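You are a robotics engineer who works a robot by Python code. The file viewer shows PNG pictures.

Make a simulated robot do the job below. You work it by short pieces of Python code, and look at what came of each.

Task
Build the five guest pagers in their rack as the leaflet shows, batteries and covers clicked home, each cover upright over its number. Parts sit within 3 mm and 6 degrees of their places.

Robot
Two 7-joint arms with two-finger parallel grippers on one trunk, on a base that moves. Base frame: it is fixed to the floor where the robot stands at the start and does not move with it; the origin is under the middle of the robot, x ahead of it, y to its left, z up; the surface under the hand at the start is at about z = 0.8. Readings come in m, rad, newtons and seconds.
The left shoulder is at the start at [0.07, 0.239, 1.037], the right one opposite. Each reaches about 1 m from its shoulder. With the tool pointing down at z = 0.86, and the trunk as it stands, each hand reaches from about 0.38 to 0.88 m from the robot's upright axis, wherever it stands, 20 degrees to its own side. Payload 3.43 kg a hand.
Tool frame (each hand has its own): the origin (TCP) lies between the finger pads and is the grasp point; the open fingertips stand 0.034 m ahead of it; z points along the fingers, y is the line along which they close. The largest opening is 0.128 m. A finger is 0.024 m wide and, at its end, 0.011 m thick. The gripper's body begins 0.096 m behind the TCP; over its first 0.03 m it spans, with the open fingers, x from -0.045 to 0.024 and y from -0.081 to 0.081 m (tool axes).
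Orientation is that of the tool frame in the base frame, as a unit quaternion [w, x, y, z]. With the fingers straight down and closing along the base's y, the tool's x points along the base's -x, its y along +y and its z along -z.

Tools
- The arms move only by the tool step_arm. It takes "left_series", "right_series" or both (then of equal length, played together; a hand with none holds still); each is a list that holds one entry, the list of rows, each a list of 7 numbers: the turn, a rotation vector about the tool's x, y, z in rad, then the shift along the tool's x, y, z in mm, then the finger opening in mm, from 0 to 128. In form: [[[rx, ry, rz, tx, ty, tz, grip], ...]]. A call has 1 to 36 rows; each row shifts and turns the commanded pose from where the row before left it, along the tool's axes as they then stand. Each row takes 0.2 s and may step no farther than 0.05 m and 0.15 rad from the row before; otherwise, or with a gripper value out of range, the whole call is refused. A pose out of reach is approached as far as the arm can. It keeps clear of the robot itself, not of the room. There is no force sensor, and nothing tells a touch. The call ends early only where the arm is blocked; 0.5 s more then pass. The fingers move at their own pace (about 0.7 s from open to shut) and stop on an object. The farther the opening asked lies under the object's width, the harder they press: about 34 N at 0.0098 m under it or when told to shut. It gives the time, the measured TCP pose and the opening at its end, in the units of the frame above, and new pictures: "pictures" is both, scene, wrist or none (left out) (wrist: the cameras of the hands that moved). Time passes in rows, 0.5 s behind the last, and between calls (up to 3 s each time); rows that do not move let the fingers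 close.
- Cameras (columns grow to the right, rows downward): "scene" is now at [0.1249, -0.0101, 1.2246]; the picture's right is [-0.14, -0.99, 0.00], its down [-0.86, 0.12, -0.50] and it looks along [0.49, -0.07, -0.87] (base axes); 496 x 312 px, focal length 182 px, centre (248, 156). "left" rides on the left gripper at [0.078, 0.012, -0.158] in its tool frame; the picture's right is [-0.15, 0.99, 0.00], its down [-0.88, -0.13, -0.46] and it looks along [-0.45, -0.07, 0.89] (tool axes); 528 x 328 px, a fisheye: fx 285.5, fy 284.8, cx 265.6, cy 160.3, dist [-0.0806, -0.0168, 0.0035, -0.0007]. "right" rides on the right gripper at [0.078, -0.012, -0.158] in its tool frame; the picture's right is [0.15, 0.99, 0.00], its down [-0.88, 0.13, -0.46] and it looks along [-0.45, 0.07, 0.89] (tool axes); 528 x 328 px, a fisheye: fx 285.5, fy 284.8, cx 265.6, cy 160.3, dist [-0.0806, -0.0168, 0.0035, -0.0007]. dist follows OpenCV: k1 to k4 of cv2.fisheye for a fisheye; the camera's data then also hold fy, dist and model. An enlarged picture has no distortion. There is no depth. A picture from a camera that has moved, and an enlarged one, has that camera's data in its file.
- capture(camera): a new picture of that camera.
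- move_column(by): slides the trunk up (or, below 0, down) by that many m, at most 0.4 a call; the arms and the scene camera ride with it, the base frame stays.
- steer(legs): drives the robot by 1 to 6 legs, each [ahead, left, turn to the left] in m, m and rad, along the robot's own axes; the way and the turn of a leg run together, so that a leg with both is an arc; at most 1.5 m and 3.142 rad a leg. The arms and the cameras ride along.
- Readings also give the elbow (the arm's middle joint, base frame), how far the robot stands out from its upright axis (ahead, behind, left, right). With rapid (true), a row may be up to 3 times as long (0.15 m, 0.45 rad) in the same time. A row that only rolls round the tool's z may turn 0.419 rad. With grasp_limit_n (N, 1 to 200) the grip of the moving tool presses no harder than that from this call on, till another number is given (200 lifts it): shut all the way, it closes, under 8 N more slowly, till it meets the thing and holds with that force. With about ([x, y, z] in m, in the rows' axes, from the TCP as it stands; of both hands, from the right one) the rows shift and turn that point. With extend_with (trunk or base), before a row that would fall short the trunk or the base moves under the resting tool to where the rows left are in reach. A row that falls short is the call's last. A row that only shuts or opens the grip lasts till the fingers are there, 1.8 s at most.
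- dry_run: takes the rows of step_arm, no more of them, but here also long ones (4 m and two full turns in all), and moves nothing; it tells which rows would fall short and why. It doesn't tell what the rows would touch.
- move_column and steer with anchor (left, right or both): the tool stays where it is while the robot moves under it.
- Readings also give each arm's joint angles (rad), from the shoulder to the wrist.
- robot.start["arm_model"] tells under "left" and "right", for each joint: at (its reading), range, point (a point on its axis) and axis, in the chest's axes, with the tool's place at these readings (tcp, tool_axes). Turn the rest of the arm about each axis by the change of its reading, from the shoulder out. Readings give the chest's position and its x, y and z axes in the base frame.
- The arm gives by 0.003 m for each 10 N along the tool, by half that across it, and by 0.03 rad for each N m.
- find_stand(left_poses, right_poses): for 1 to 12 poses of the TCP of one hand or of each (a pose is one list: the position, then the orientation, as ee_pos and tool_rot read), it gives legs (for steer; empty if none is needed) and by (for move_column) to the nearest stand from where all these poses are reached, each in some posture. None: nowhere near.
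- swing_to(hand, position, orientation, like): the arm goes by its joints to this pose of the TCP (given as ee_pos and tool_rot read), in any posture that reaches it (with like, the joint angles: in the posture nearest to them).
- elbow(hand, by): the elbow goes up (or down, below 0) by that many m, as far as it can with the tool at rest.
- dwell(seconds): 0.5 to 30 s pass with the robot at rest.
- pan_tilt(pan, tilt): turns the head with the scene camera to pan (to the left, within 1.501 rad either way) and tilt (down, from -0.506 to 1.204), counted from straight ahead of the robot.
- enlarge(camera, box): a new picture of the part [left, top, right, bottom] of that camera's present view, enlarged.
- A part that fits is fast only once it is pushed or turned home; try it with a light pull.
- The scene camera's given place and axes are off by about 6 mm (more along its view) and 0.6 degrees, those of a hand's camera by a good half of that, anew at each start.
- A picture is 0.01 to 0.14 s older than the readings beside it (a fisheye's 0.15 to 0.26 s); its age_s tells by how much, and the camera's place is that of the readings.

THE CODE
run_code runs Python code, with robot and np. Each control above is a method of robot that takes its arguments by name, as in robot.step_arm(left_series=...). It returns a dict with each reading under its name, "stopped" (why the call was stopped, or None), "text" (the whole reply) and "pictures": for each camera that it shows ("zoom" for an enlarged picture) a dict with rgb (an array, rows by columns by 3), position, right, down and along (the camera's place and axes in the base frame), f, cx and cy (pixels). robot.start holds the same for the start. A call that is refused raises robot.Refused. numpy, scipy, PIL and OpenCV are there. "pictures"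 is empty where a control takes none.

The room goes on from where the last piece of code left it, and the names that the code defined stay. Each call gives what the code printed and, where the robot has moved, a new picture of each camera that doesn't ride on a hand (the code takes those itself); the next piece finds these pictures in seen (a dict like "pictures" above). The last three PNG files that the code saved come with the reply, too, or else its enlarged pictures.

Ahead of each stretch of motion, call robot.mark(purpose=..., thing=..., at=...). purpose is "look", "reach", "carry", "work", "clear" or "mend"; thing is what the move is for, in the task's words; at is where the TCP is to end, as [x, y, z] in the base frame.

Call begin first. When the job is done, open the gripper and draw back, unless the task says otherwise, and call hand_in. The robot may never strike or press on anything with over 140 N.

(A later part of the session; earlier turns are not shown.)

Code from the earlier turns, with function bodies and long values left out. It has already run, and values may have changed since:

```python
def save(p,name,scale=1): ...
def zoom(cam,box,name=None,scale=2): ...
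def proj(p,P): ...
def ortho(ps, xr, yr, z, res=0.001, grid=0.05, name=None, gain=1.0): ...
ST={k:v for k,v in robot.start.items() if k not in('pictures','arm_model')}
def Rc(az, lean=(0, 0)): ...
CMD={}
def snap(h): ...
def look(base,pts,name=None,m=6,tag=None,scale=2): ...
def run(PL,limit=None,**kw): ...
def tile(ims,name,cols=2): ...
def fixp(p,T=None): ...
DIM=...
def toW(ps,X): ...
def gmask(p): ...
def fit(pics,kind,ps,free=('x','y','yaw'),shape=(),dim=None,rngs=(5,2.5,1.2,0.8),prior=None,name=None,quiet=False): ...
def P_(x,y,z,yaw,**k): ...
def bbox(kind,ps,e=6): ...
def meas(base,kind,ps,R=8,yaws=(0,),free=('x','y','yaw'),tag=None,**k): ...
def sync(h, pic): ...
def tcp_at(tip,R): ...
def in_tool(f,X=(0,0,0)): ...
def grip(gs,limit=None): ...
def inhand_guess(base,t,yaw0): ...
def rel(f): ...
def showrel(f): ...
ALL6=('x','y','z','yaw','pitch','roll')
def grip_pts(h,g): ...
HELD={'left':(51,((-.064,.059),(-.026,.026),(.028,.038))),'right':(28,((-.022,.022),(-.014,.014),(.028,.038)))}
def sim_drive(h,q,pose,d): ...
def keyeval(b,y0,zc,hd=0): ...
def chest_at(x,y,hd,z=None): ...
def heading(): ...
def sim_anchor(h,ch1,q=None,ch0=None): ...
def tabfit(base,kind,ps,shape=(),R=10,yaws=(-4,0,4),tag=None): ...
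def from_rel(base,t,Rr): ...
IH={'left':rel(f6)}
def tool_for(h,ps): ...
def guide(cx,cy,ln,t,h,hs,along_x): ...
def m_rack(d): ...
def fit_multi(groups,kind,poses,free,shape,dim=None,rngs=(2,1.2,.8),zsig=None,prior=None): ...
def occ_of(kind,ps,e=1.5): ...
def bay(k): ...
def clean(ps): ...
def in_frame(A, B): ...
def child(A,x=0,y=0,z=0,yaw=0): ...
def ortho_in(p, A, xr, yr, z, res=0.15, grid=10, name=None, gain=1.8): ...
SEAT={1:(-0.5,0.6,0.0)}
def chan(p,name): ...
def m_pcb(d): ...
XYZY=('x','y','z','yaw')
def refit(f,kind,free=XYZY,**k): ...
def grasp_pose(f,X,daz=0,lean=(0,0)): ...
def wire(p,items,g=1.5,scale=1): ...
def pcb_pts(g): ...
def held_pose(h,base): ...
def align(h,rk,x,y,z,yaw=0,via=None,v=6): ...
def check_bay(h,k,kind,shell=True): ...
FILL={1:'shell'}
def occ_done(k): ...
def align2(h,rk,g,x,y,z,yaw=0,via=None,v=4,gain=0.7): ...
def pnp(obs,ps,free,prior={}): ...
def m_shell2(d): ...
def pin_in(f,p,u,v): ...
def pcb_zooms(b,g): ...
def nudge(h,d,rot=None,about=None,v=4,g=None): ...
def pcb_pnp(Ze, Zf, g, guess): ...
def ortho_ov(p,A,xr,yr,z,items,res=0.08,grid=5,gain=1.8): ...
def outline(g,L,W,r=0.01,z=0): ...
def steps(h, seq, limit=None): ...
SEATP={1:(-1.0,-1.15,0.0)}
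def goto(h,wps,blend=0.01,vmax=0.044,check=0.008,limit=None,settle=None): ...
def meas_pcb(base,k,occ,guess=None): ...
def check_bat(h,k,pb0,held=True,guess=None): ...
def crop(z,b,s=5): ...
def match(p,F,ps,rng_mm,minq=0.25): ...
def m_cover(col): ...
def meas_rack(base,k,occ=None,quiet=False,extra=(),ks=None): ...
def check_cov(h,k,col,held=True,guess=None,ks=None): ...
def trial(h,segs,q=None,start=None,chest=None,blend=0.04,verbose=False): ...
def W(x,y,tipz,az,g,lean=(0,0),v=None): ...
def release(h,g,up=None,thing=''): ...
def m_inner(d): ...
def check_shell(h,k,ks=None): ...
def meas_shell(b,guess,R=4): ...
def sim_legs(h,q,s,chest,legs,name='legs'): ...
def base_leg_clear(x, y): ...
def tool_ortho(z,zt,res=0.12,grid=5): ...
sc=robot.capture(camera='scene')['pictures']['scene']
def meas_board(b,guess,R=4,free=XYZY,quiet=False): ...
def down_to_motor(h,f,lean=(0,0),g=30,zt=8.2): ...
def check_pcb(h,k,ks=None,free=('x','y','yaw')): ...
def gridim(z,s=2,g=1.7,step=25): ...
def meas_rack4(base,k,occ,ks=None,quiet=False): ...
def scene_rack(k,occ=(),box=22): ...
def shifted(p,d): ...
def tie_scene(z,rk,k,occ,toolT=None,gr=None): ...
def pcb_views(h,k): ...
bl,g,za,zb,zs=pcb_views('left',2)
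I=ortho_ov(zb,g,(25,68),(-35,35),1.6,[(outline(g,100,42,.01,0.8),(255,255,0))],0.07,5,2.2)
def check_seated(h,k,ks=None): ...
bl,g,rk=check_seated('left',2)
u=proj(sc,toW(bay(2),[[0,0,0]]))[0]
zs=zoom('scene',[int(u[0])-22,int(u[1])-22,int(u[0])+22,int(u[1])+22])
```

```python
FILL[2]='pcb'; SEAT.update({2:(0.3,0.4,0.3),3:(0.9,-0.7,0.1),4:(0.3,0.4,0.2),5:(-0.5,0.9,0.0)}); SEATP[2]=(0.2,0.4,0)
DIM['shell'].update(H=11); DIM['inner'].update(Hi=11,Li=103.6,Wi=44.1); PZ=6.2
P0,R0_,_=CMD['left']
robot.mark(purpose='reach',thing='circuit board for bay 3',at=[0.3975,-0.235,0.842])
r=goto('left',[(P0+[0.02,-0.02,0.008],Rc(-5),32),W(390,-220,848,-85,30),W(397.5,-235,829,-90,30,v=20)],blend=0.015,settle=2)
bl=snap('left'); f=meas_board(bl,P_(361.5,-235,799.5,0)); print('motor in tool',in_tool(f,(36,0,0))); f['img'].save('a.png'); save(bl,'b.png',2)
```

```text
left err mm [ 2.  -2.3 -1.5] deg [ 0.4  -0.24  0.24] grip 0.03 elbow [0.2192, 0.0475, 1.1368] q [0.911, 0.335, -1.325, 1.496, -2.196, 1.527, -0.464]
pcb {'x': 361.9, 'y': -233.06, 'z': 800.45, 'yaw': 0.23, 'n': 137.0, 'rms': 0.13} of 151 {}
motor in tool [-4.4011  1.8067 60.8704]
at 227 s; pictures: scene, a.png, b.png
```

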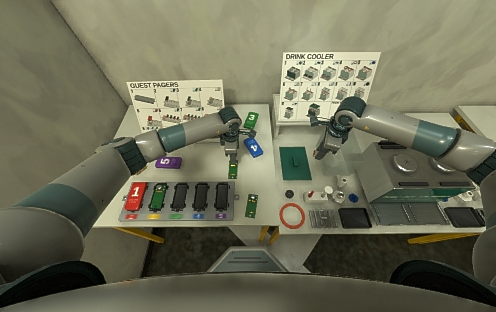

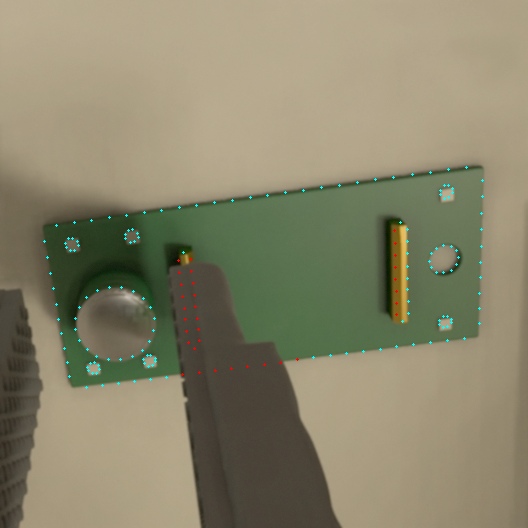

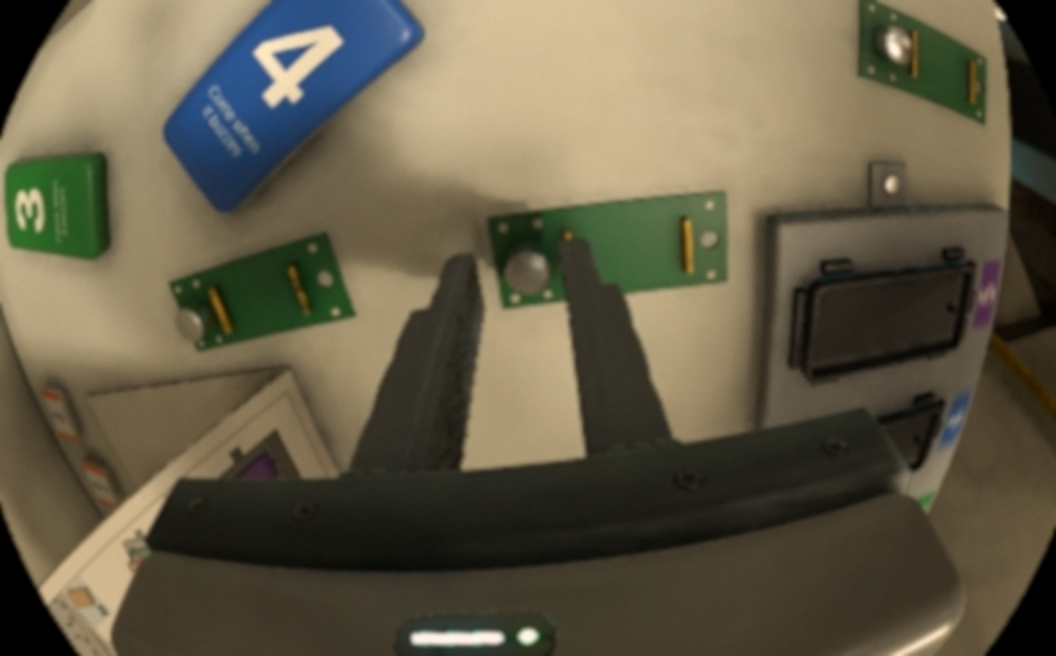

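```python
f4=meas_board(bl,P_(531,-237,799.5,3.8),R=6,free=('x','y','yaw')); f5=meas_board(bl,P_(186.5,-319,799.5,-9.8),R=6,free=('x','y','yaw'))
zc=fixp(look(fixp(bl),np.array([[.49,-.26,.8],[.6,-.26,.8],[.5,-.18,.8],[.6,-.18,.8]]),m=1)); ortho(zc,(0.48,0.62),(-0.265,-0.175),0.801,0.00016,0.005,None,1.5).save('b.png')
def down_to_motor(h,f,daz=-90,lean=(0,0),g=28,zt=8.6,dx=0,dy=0):
    sync(h,f['pic']); Pg,Rg=grasp_pose(f,(36+dx,dy,zt),daz=daz,lean=lean)
    r=goto(h,[(Pg,Rg,g,10)],settle=3,check=0.002)
    b=snap(h); f2=meas_board(b,clean(f),R=3); P,R=f2['pic']['T']; tip=in_frame(f2,P_(*(1000*(P+R.apply([0,0,.034]))),0))[0]; print('tips in board frame',tip.round(2)); f2['img'].save('a.png'); return f2,tip
f2,tip=down_to_motor('left',f)
```

```text
pcb {'x': 531.19, 'y': -235.07, 'z': 799.5, 'yaw': 4.13, 'n': 123.0, 'rms': 0.26} of 153 {}
pcb {'x': 186.5, 'y': -317.44, 'z': 799.5, 'yaw': -10.06, 'n': 113.0, 'rms': 0.29} of 169 {}
left err mm [ 0.9  0.3 -0.5] deg [-0.08 -0.08 -0.07] grip 0.0289 elbow [0.2155, 0.0505, 1.1276] q [0.89, 0.344, -1.33, 1.475, -2.204, 1.487, -0.483]
pcb {'x': 362.5, 'y': -234.31, 'z': 799.95, 'yaw': 0.14, 'n': 129.0, 'rms': 0.14} of 144 {}
tips in board frame [35.58  1.79  9.19]
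at 228 s; pictures: scene, b.png, a.png
```

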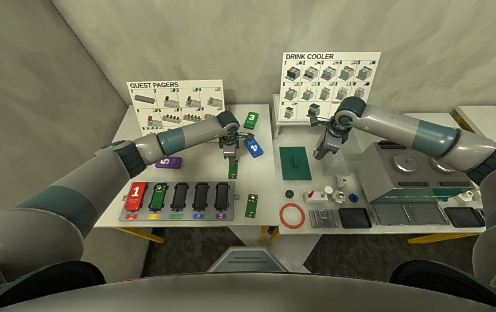

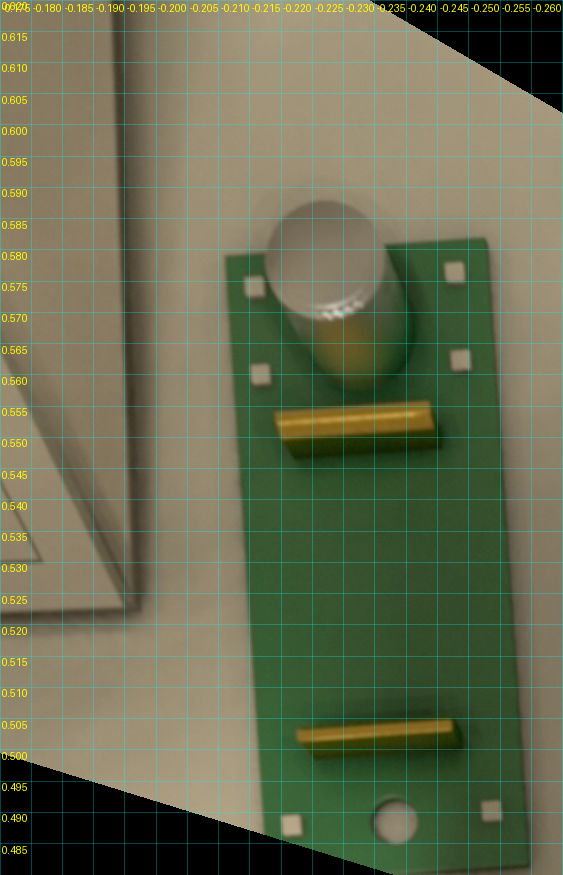

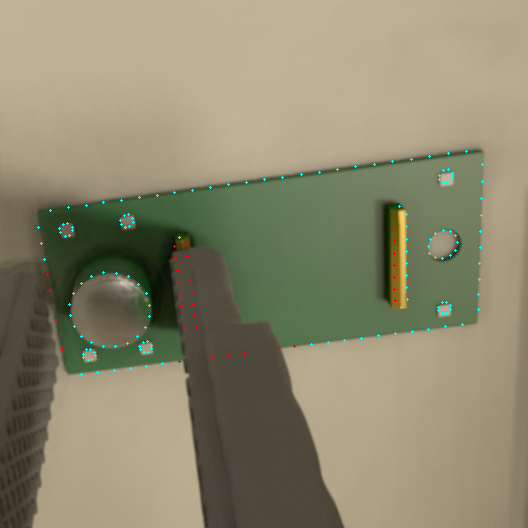

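```python
r=steps('left',[((0,0,-1.0),None,1,28)]) if False else None
P0,R0_,_=CMD['left']; r=run({'left':[(P0+[0,0,-0.001],R0_,0),(P0+[0,0,-0.001],R0_,0)]},limit=30)
if ST['left_grip_width']>0.019: r=grip({'left':0})
bl=snap('left'); hP=meas_board(bl,clean(f2),R=2); showrel(hP); showrel(refit(hP,'pcb',free=ALL6,dim=dict(DIM['pcb'],full=1))); hP['img'].save('b.png')
assert 0.0155<ST['left_grip_width']<0.0185
IH['left']=rel(hP); HELD['left']=(17,((-.023,.023),(-.014,.087),(.028,.043)))
sync('left',hP['pic']); P0,R0_,_=CMD['left']; s=SEAT[3]
Pa,Ra=tool_for('left',child(bay(3),s[0]-1,s[1],21,0)); Pe=tool_for('left',child(bay(3),0,0,6,0))[0]
robot.mark(purpose='carry',thing='circuit board to bay 3',at=[float(v) for v in Pe])
r=goto('left',[(P0+[0,0,0.046],R0_,0,16),(Pa+[0.012,-0.02,0.012],Ra,0,40),(Pa,Ra,0,14)],blend=0.02)
def check_pcb(h,k,ks=None,free=ALL6):
    b=snap(h); g=meas_board(b,held_pose(h,b),R=2,free=XYZY,quiet=True); g=refit(g,'pcb',free=free,dim=dict(DIM['pcb'],full=1),quiet=True)
    rk=meas_rack4(b,k,occ_of('pcb',g,1)+occ_of('shell',bay(k))+occ_done(k),quiet=True,ks=ks)
    t,a=in_frame(rk,g); print('board in bay',k,t.round(2),a.round(2),'n',g['n'],'rms %.2f'%g['rms'],'| rack',[round(float(rk[c]),1) for c in ('x','y','z','yaw')],'n',rk['n'],'rms %.2f'%rk['rms']); showrel(g)
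    tile([g['img'],rk['img']],'a.png'); return b,g,rk
bl,g,rk=check_pcb('left',3)
```

```text
left err mm [-0.6  0.8  0.5] deg [-0.16 -0.   -0.07] grip 0.0167 elbow [0.2155, 0.0505, 1.1276] q [0.89, 0.342, -1.332, 1.471, -2.204, 1.487, -0.485]
pcb {'x': 361.85, 'y': -234.07, 'z': 799.73, 'yaw': 0.1, 'n': 106.0, 'rms': 0.09} of 119 {}
  in tool [ 1.92 35.71 42.62] ypr [89.9   0.03  0.15]
pcb {'x': 361.86, 'y': -234.19, 'z': 799.89, 'yaw': 0.02, 'pitch': -0.13, 'roll': -0.79, 'n': 107.0, 'rms': 0.09} of 120 {}
  in tool [ 2.04 35.7  42.46] ypr [89.82 -0.1  -0.64]
left err mm [-0.1  1.7 -0.2] deg [0.15 0.03 0.06] grip 0.0166 elbow [0.0783, 0.2677, 1.1821] q [0.726, 0.946, -1.276, 2.054, -2.182, 1.429, -0.483]
board in bay 3 [ 0.13  0.5  22.51] [ 0.09  0.2  -0.59] n 106 rms 0.18 | rack [222.9, -14.1, 813.7, -0.1] n 252 rms 0.19
  in tool [ 1.98 35.77 42.1 ] ypr [89.9   0.14 -0.6 ]
at 233 s; pictures: scene, b.png, a.png
```

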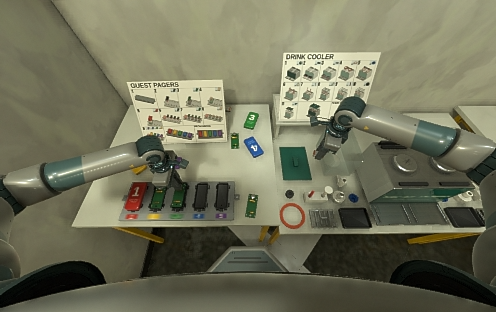

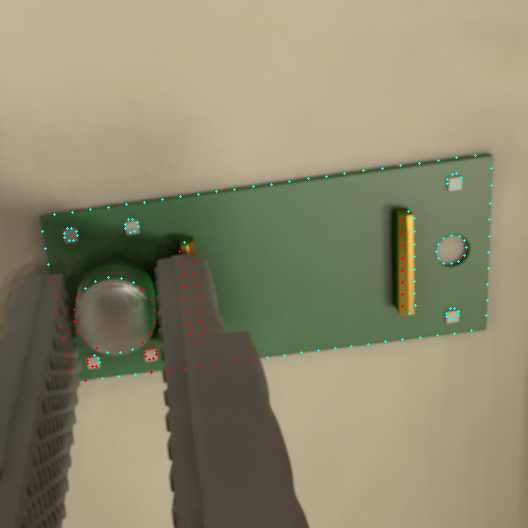

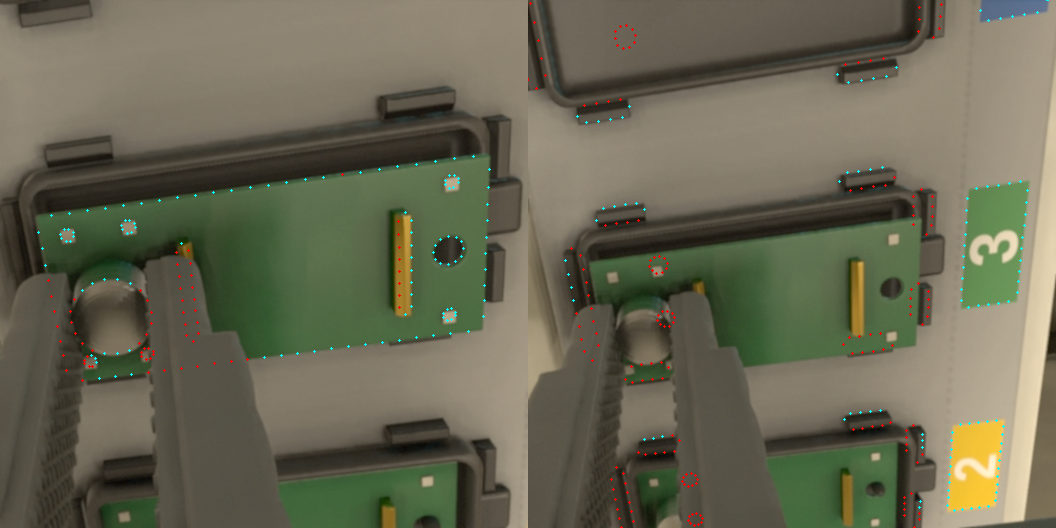

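```python
def rim_view(b,rk,k,name='b.png',zr=11.6,s=None):
    s=s or SEAT[k]; S=child(rk,s[0],s[1],0,s[2]); bf=fixp(b); ims=[]
    for xr in ((25,66),(-70,-25)):
        z=fixp(look(bf,toW(rk,[[x,y,c] for x in xr for y in (-33,33) for c in (0,12)]),m=1))
        ims.append(ortho_ov(z,rk,xr,(-34,34),zr,[(outline(S,103.2,44.0,3,zr),(255,255,0)),(outline(S,109.4,50.7,5.8,zr),(0,255,255))],0.075,5,2.2))
    tile(ims,name,1)
rim_view(bl,rk,3)
```

```text
at 233 s; pictures: b.png
```

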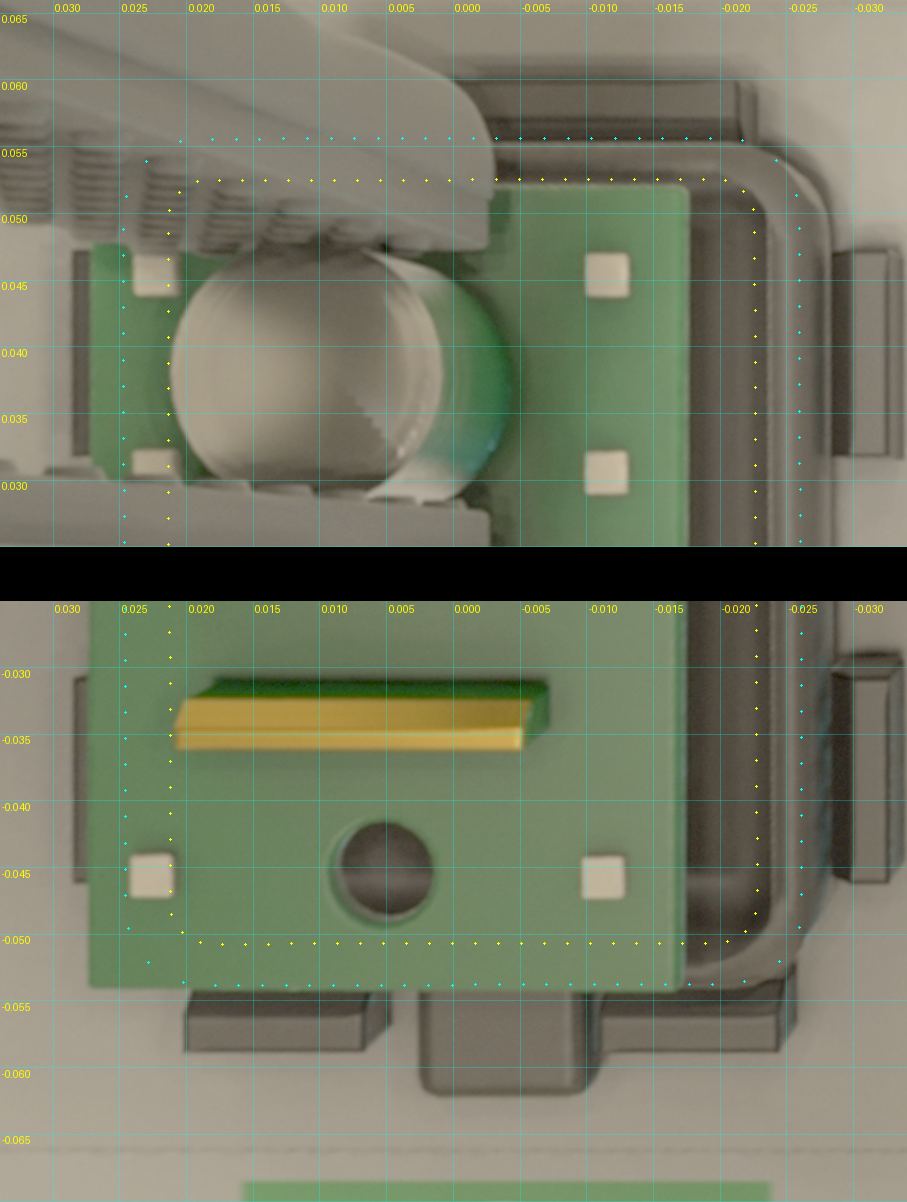

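```python
SEAT[3]=(0.6,-1.15,0.1); IH['left']=rel(dict(g,roll=g['roll']+0.4))
r=align('left',rk,0.6,-1.15,15.5,0.1,v=4)
bl,g,rk=check_pcb('left',3,free=XYZY); rim_view(bl,rk,3)
def scene_bay(k,name='c.png',s=3):
    sc=robot.capture(camera='scene')['pictures']['scene']; u=proj(sc,toW(bay(k),[[0,0,0]]))[0]; zs=zoom('scene',[int(u[0])-22,int(u[1])-22,int(u[0])+22,int(u[1])+22]); gridim(zs,s,1.8).crop((100*s,30*s,400*s,312*s)).save(name); return zs
zs=scene_bay(3)
```

```text
left err mm [ 1.3 -1.5  0.1] deg [-0.2   0.14  0.02] grip 0.0166 elbow [0.0793, 0.2652, 1.1771] q [0.717, 0.937, -1.279, 2.042, -2.194, 1.422, -0.483]
board in bay 3 [-0.19 -2.57 15.38] [-0.14  0.17 -0.2 ] n 97 rms 0.10 | rack [224.4, -13.6, 814.1, -0.0] n 234 rms 0.20
  in tool [ 1.71 35.77 42.08] ypr [89.68  0.14 -0.2 ]
at 234 s; pictures: scene, a.png, b.png, c.png
```

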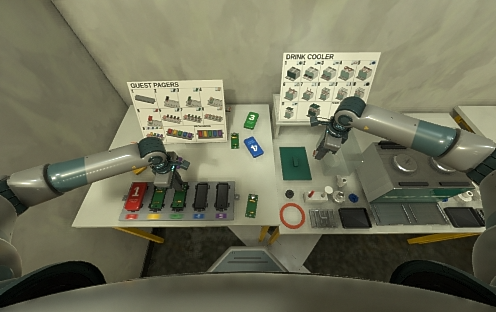

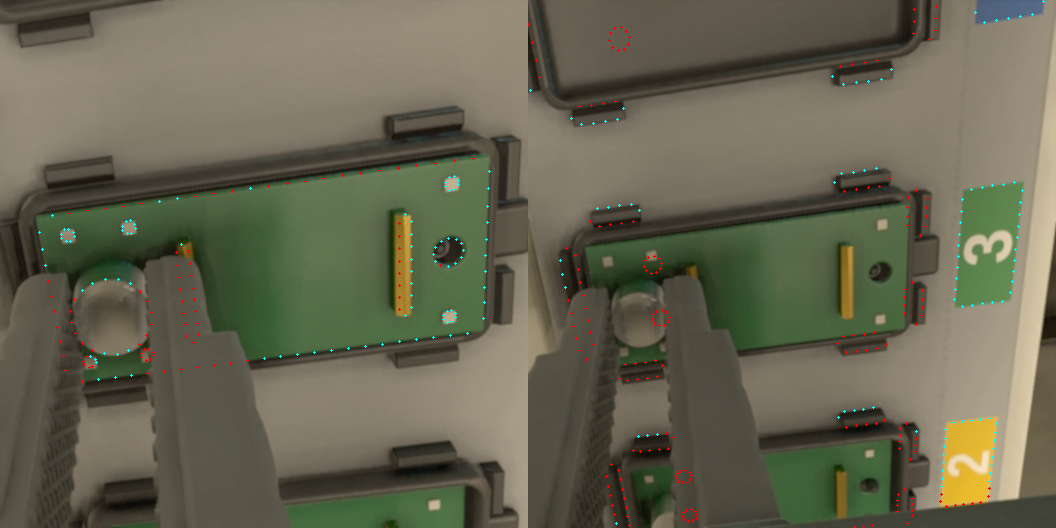

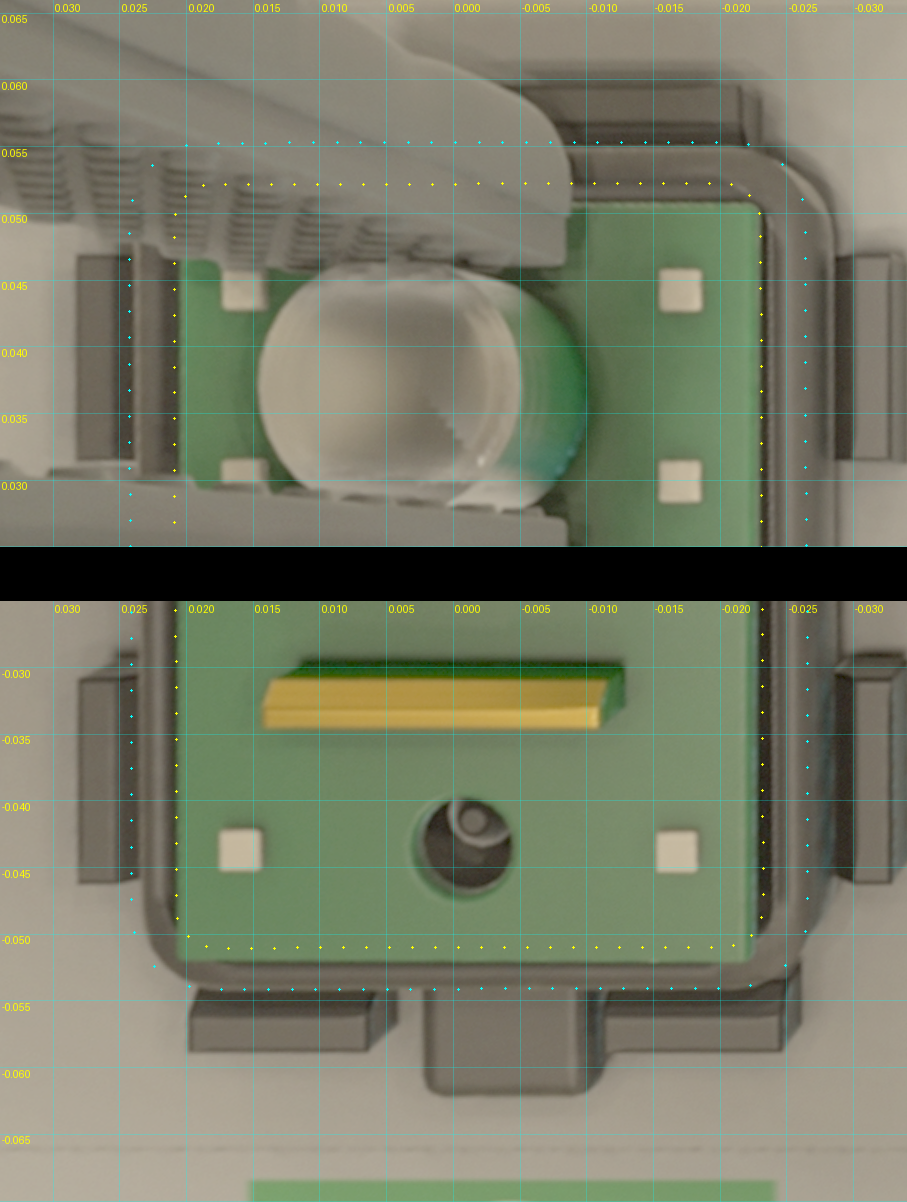

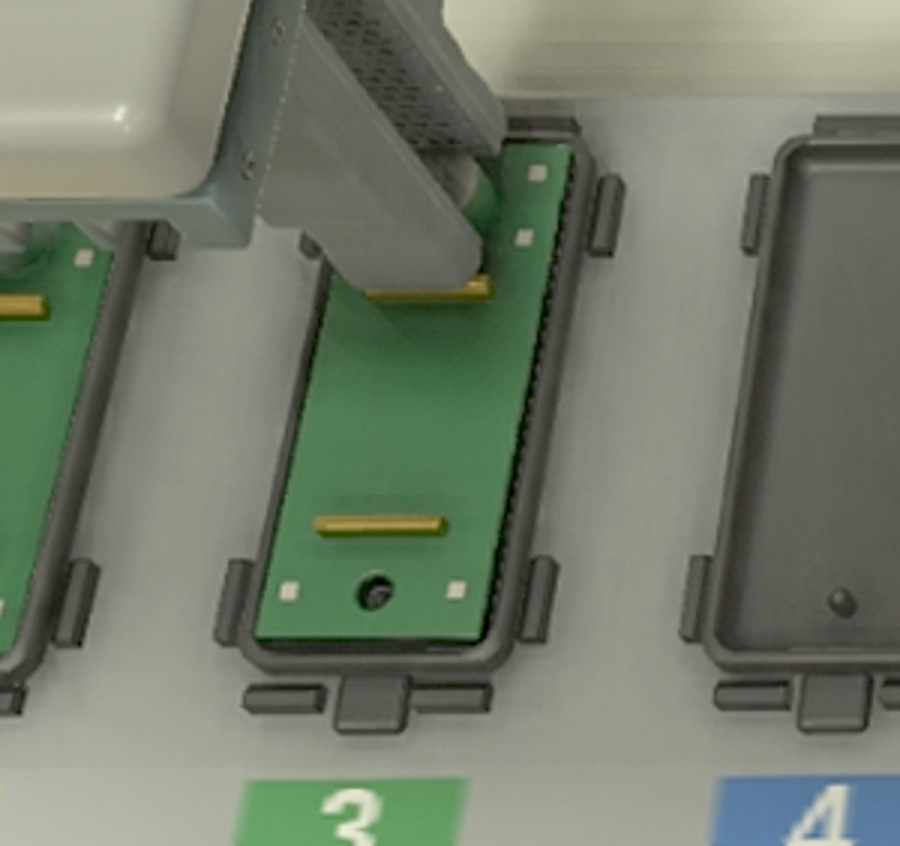

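```python
r=steps('left',[((0.5,0.7,-1.5),(0,0,0.25),2),((0,0,-6.8),None,3),((0,0,0),None,2)])
bl,g,rk=check_pcb('left',3); rim_view(bl,rk,3); zs=scene_bay(3)
```

```text
left err mm [-0.2 -1.4  3.8] deg [-0.36  0.46 -0.23] grip 0.0167 elbow [0.0784, 0.266, 1.1782] q [0.712, 0.932, -1.281, 2.025, -2.194, 1.41, -0.494]
board in bay 3 [ 0.59 -2.84  9.91] [-0.38  0.7  -6.64] n 80 rms 0.09 | rack [223.6, -13.3, 814.7, 0.0] n 228 rms 0.20
  in tool [ 2.46 35.63 42.07] ypr [89.43  0.39 -6.45]
at 235 s; pictures: scene, a.png, b.png, c.png
```

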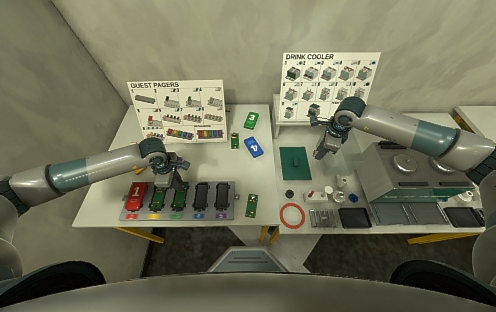

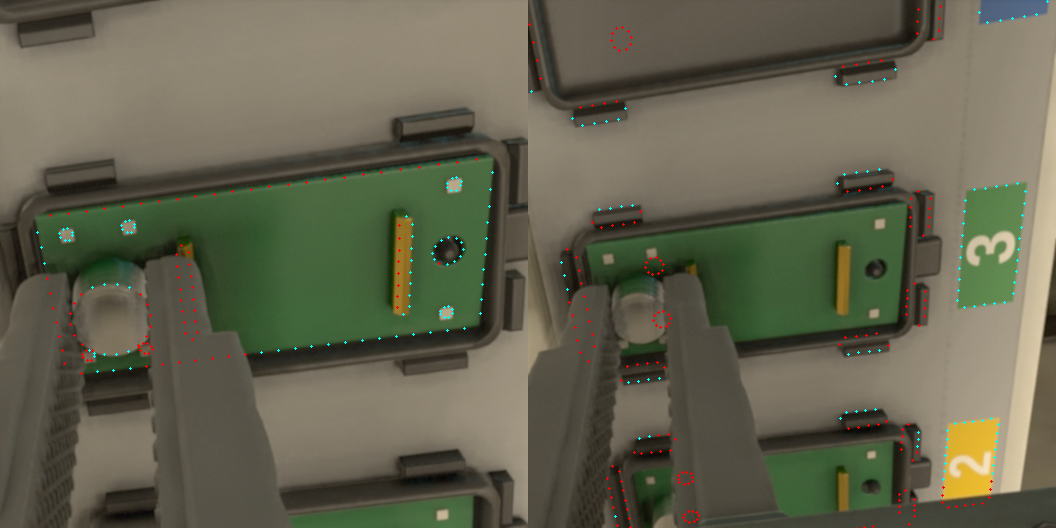

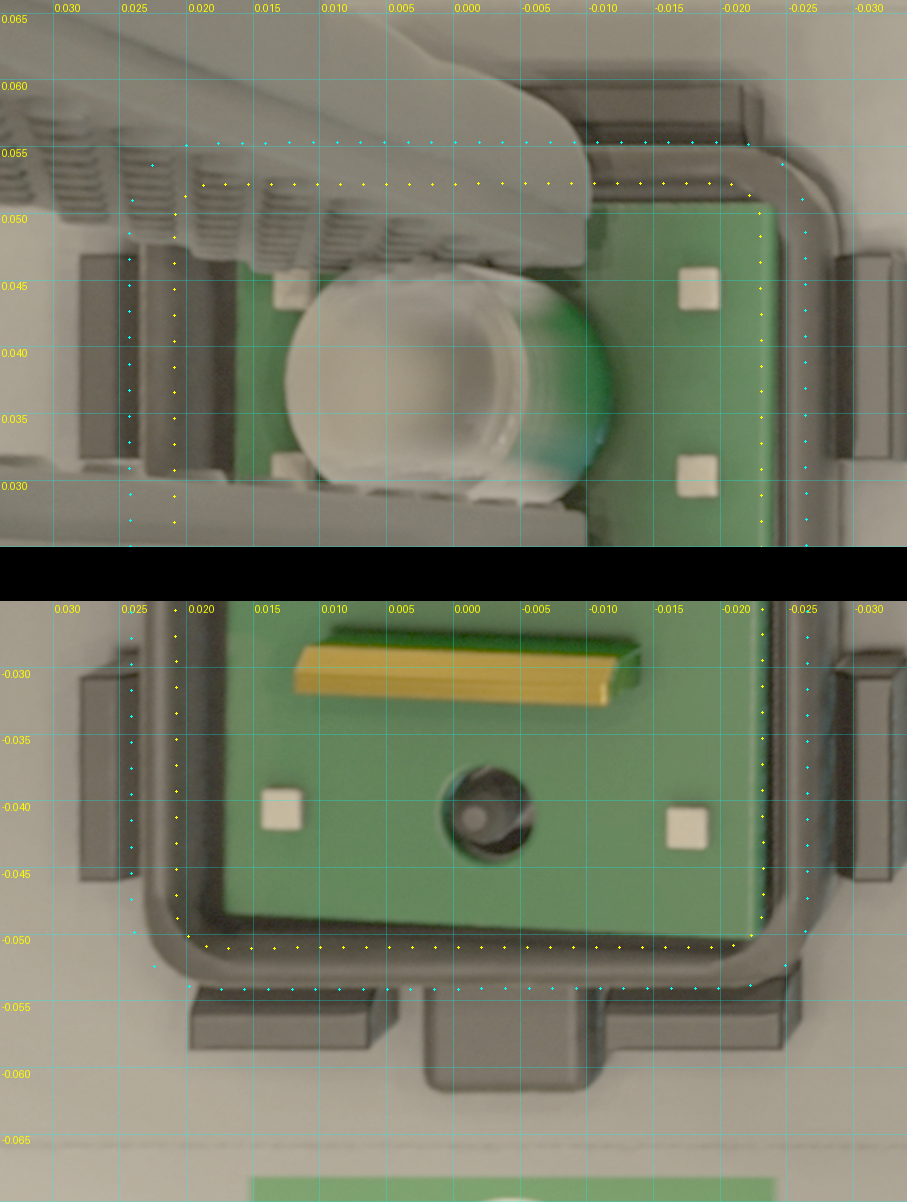

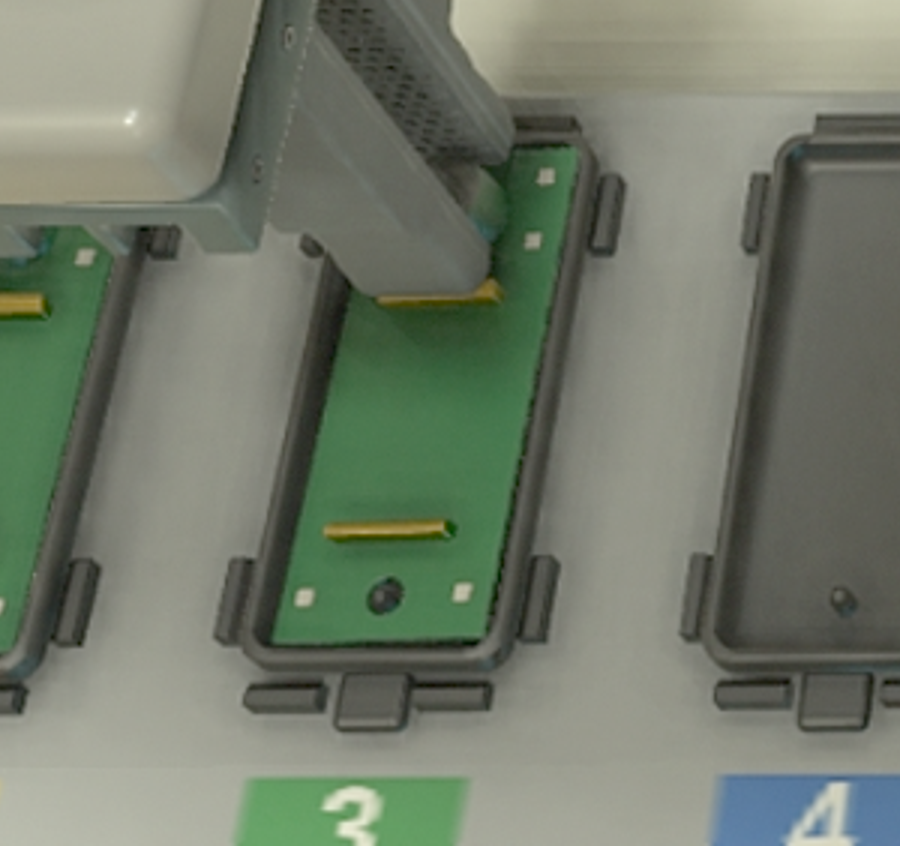

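```python
robot.mark(purpose='mend',thing='circuit board caught on the rim of shell 3',at=[float(v) for v in CMD['left'][0]+[0,0.001,0]])
r=steps('left',[((-0.3,1.4,1.5),(0,0,0.4),2),((0,0,0),None,1),((0,0,-1.2),(5.5,0,0),3),((0,0,0),None,2)])
IH['left']=rel(g)
bl,g,rk=check_pcb('left',3); rim_view(bl,rk,3); zs=scene_bay(3)
```

```text
left err mm [ 1.  -3.1  3.3] deg [-0.27 -0.06 -0.22] grip 0.0167 elbow [0.0913, 0.2496, 1.1664] q [0.731, 0.883, -1.311, 2.035, -2.257, 1.522, -0.428]
board in bay 3 [ 0.83 -3.57  9.46] [-1.28 -1.58 -3.5 ] n 88 rms 0.08 | rack [224.3, -13.7, 815.6, 0.2] n 256 rms 0.20
  in tool [ 3.87 35.36 41.92] ypr [88.55 -1.53 -8.92]
at 237 s; pictures: scene, a.png, b.png, c.png
```

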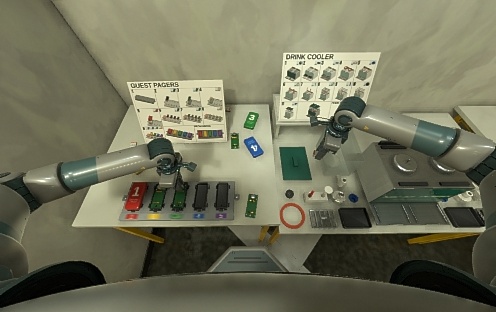

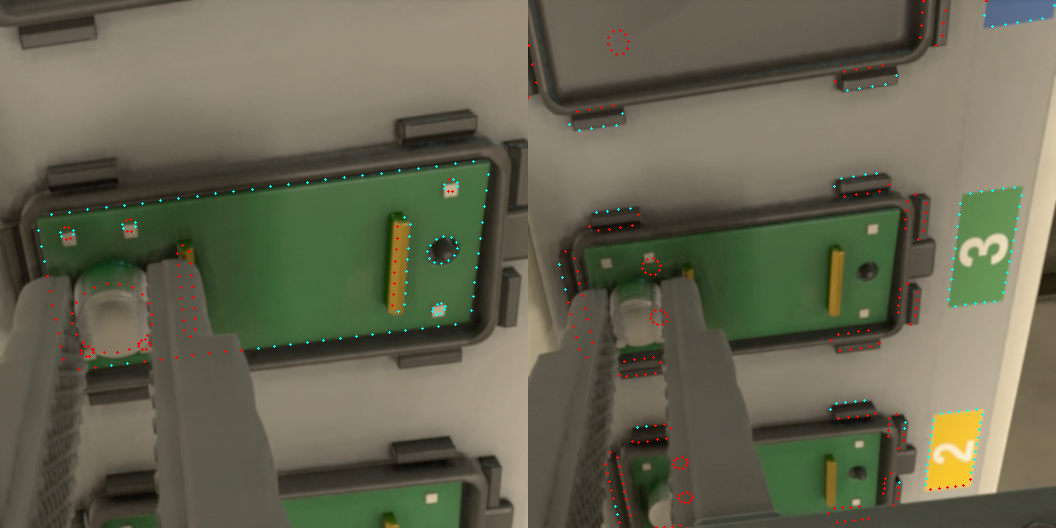

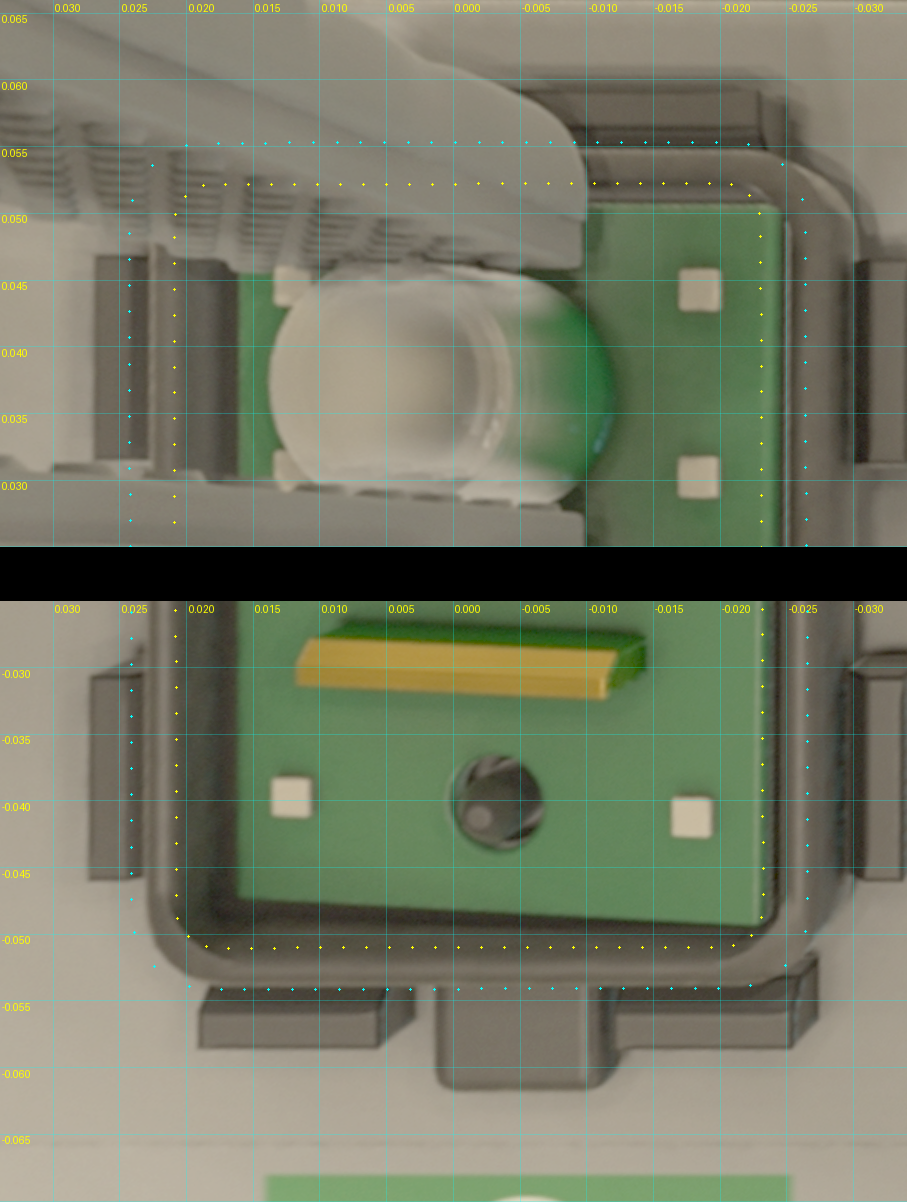

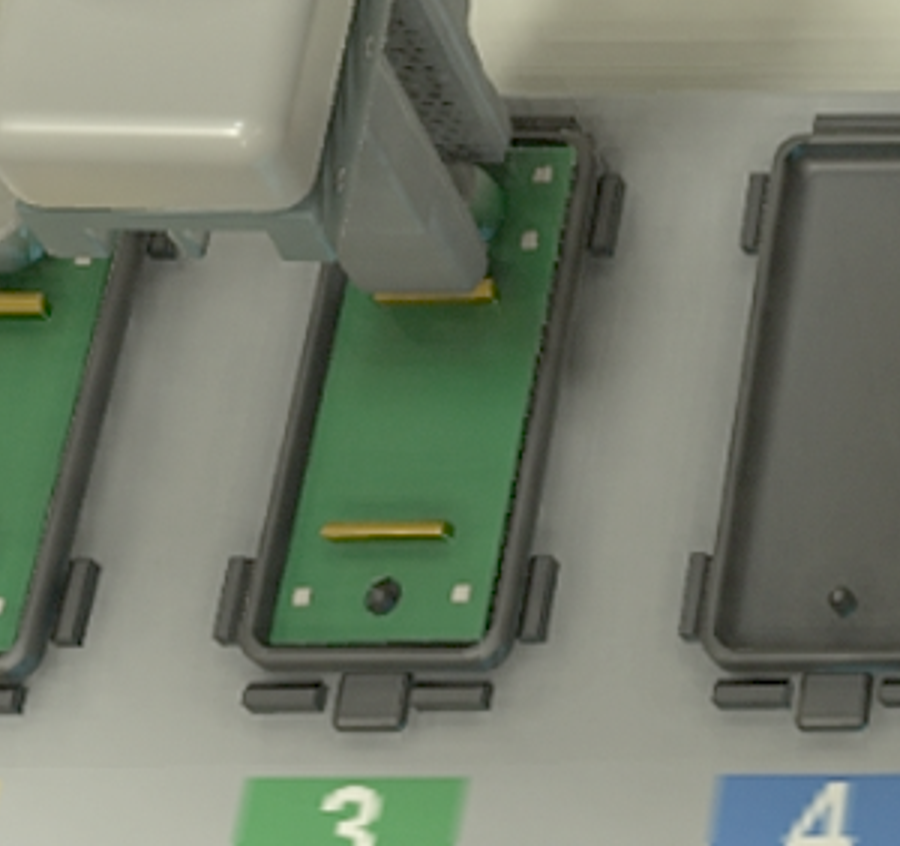

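```python
r=steps('left',[((-0.7,0.3,4.3),None,2),((0,0,0),None,3)])
IH['left']=rel(dict(g,roll=-6.5,pitch=-0.5,yaw=-0.4,y=g['y']+0.3))
def check_pcb(h,k,ks=None,free=ALL6):
    b=snap(h); g0=held_pose(h,b); g=meas_board(b,g0,R=2,free=XYZY,quiet=True); best=None
    for dr in ((0,-3,3) if 'roll' in free else (0,)):
        q=fit(g['pic'],'pcb',dict(clean(g),roll=g['roll']+dr),free=free,dim=dict(DIM['pcb'],full=1),rngs=(1.5,1.2,1,.8),quiet=True)
        if best is None or q['n']>best['n']: best=q
    best['pic']=g['pic']; g=best
    rk=meas_rack4(b,k,occ_of('pcb',g,1)+occ_of('shell',bay(k))+occ_done(k),quiet=True,ks=ks)
    t,a=in_frame(rk,g); print('board in bay',k,t.round(2),a.round(2),'n',g['n'],'rms %.2f'%g['rms'],'| rack',[round(float(rk[c]),1) for c in ('x','y','z','yaw')],'n',rk['n'],'rms %.2f'%rk['rms']); showrel(g)
    tile([g['img'],rk['img']],'a.png'); return b,g,rk
bl,g,rk=check_pcb('left',3); rim_view(bl,rk,3); zs=scene_bay(3)
```

```text
left err mm [ 0.2 -1.5 -0.6] deg [-0.1   0.1  -0.29] grip 0.0167 elbow [0.0913, 0.2496, 1.1664] q [0.731, 0.885, -1.312, 2.042, -2.262, 1.525, -0.422]
board in bay 3 [ 0.12 -1.2   9.3 ] [-0.58 -1.22 -5.47] n 75 rms 0.09 | rack [223.5, -14.0, 815.2, -0.1] n 240 rms 0.19
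  in tool [ 3.11 35.34 42.99] ypr [ 88.98  -1.19 -11.1 ]
at 238 s; pictures: scene, a.png, b.png, c.png
```

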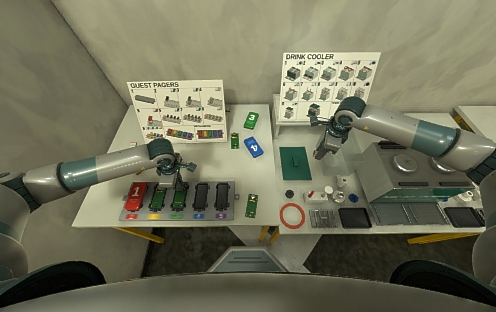

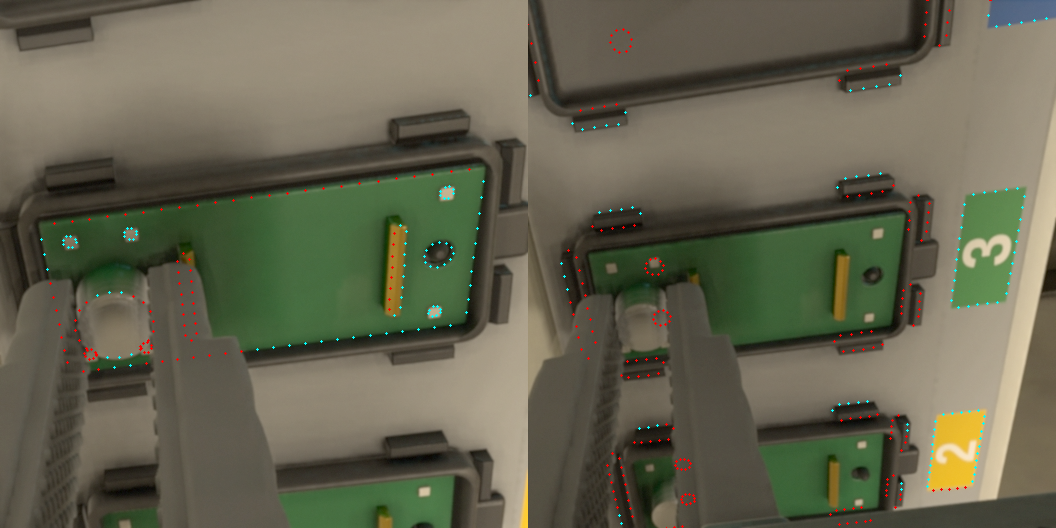

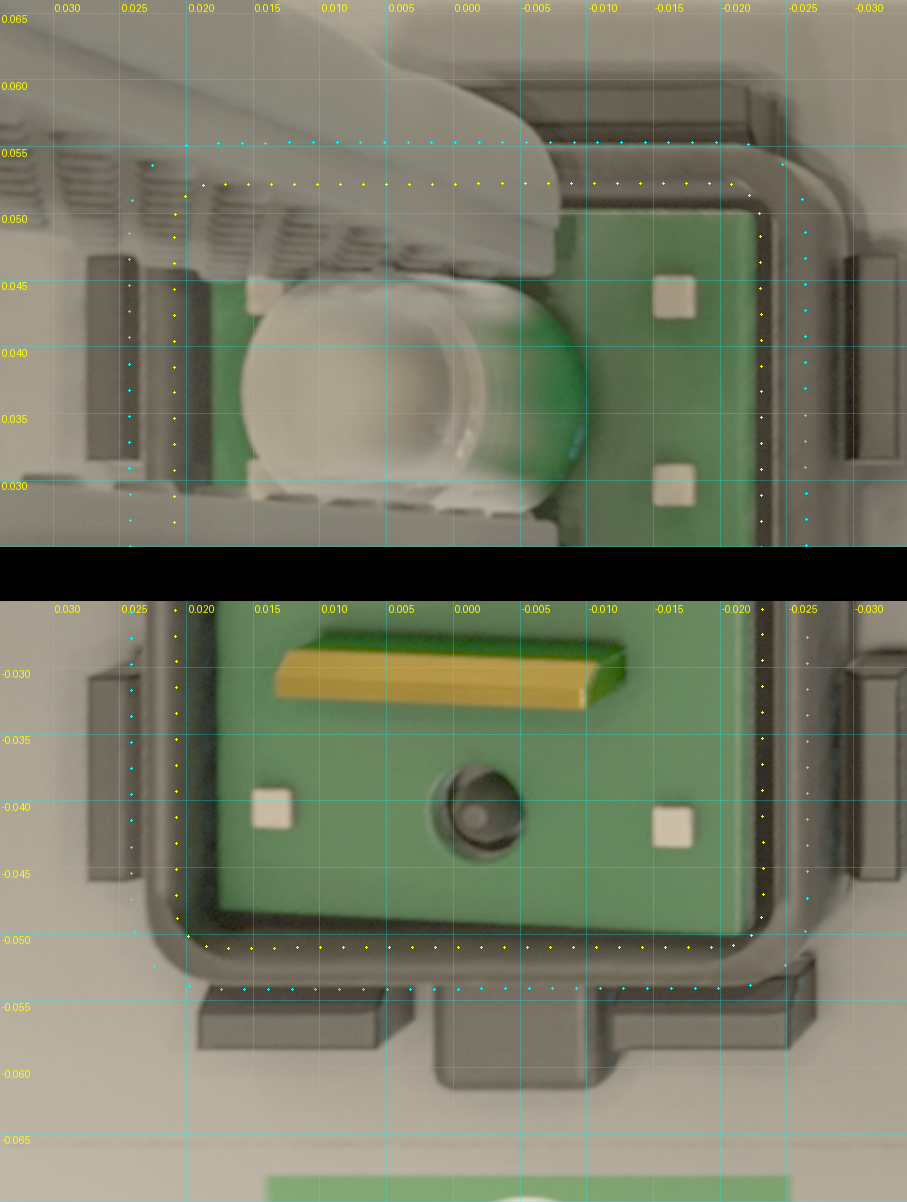

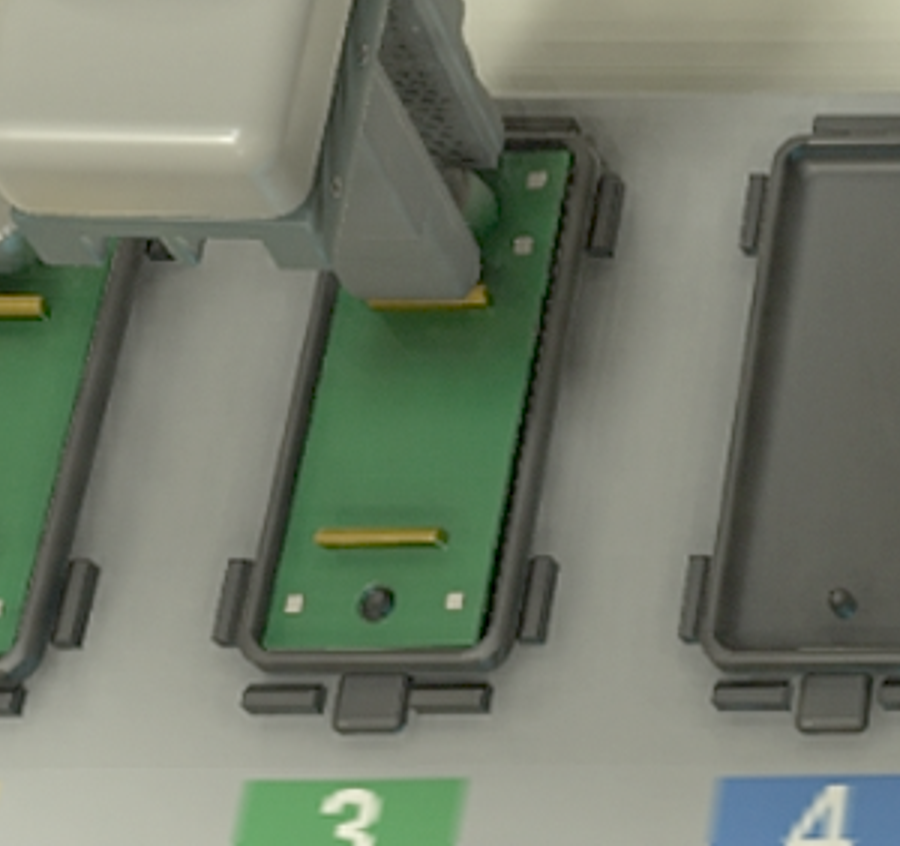

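```python
robot.mark(purpose='clear',thing='circuit board in shell 3',at=[float(v) for v in CMD['left'][0]+[0,0,0.02]])
r=steps('left',[((0,0,-1.0),None,1),((0,0,0),None,2,25)]); HELD['left']=(0,None)
r=steps('left',[((0,0,16),None,2,28),((0,0,0),None,1,28)])
bl,g,rk=check_seated('left',3); zs=scene_bay(3)
```

```text
left err mm [-1.4 -2.1  0.9] deg [-0.1   0.1  -0.29] grip 0.0247 elbow [0.0895, 0.2502, 1.1703] q [0.731, 0.887, -1.312, 2.044, -2.26, 1.527, -0.421]
left err mm [-0.9 -2.2  0.4] deg [-0.1   0.1  -0.29] grip 0.0277 elbow [0.0906, 0.2546, 1.1717] q [0.747, 0.895, -1.3, 2.075, -2.238, 1.555, -0.412]
board in bay 3 [-0.49 -1.22  6.01] [-0.59  0.    0.  ] n 135 rms 0.17 | rack [224.1, -13.3, 816.8] n 258 rms 0.19
pcb {'x': 223.58, 'y': -14.52, 'z': 822.81, 'yaw': -0.56, 'pitch': 0.13, 'roll': -0.19, 'n': 136.0, 'rms': 0.16} of 148 {}
at 240 s; pictures: scene, a.png, c.png
```

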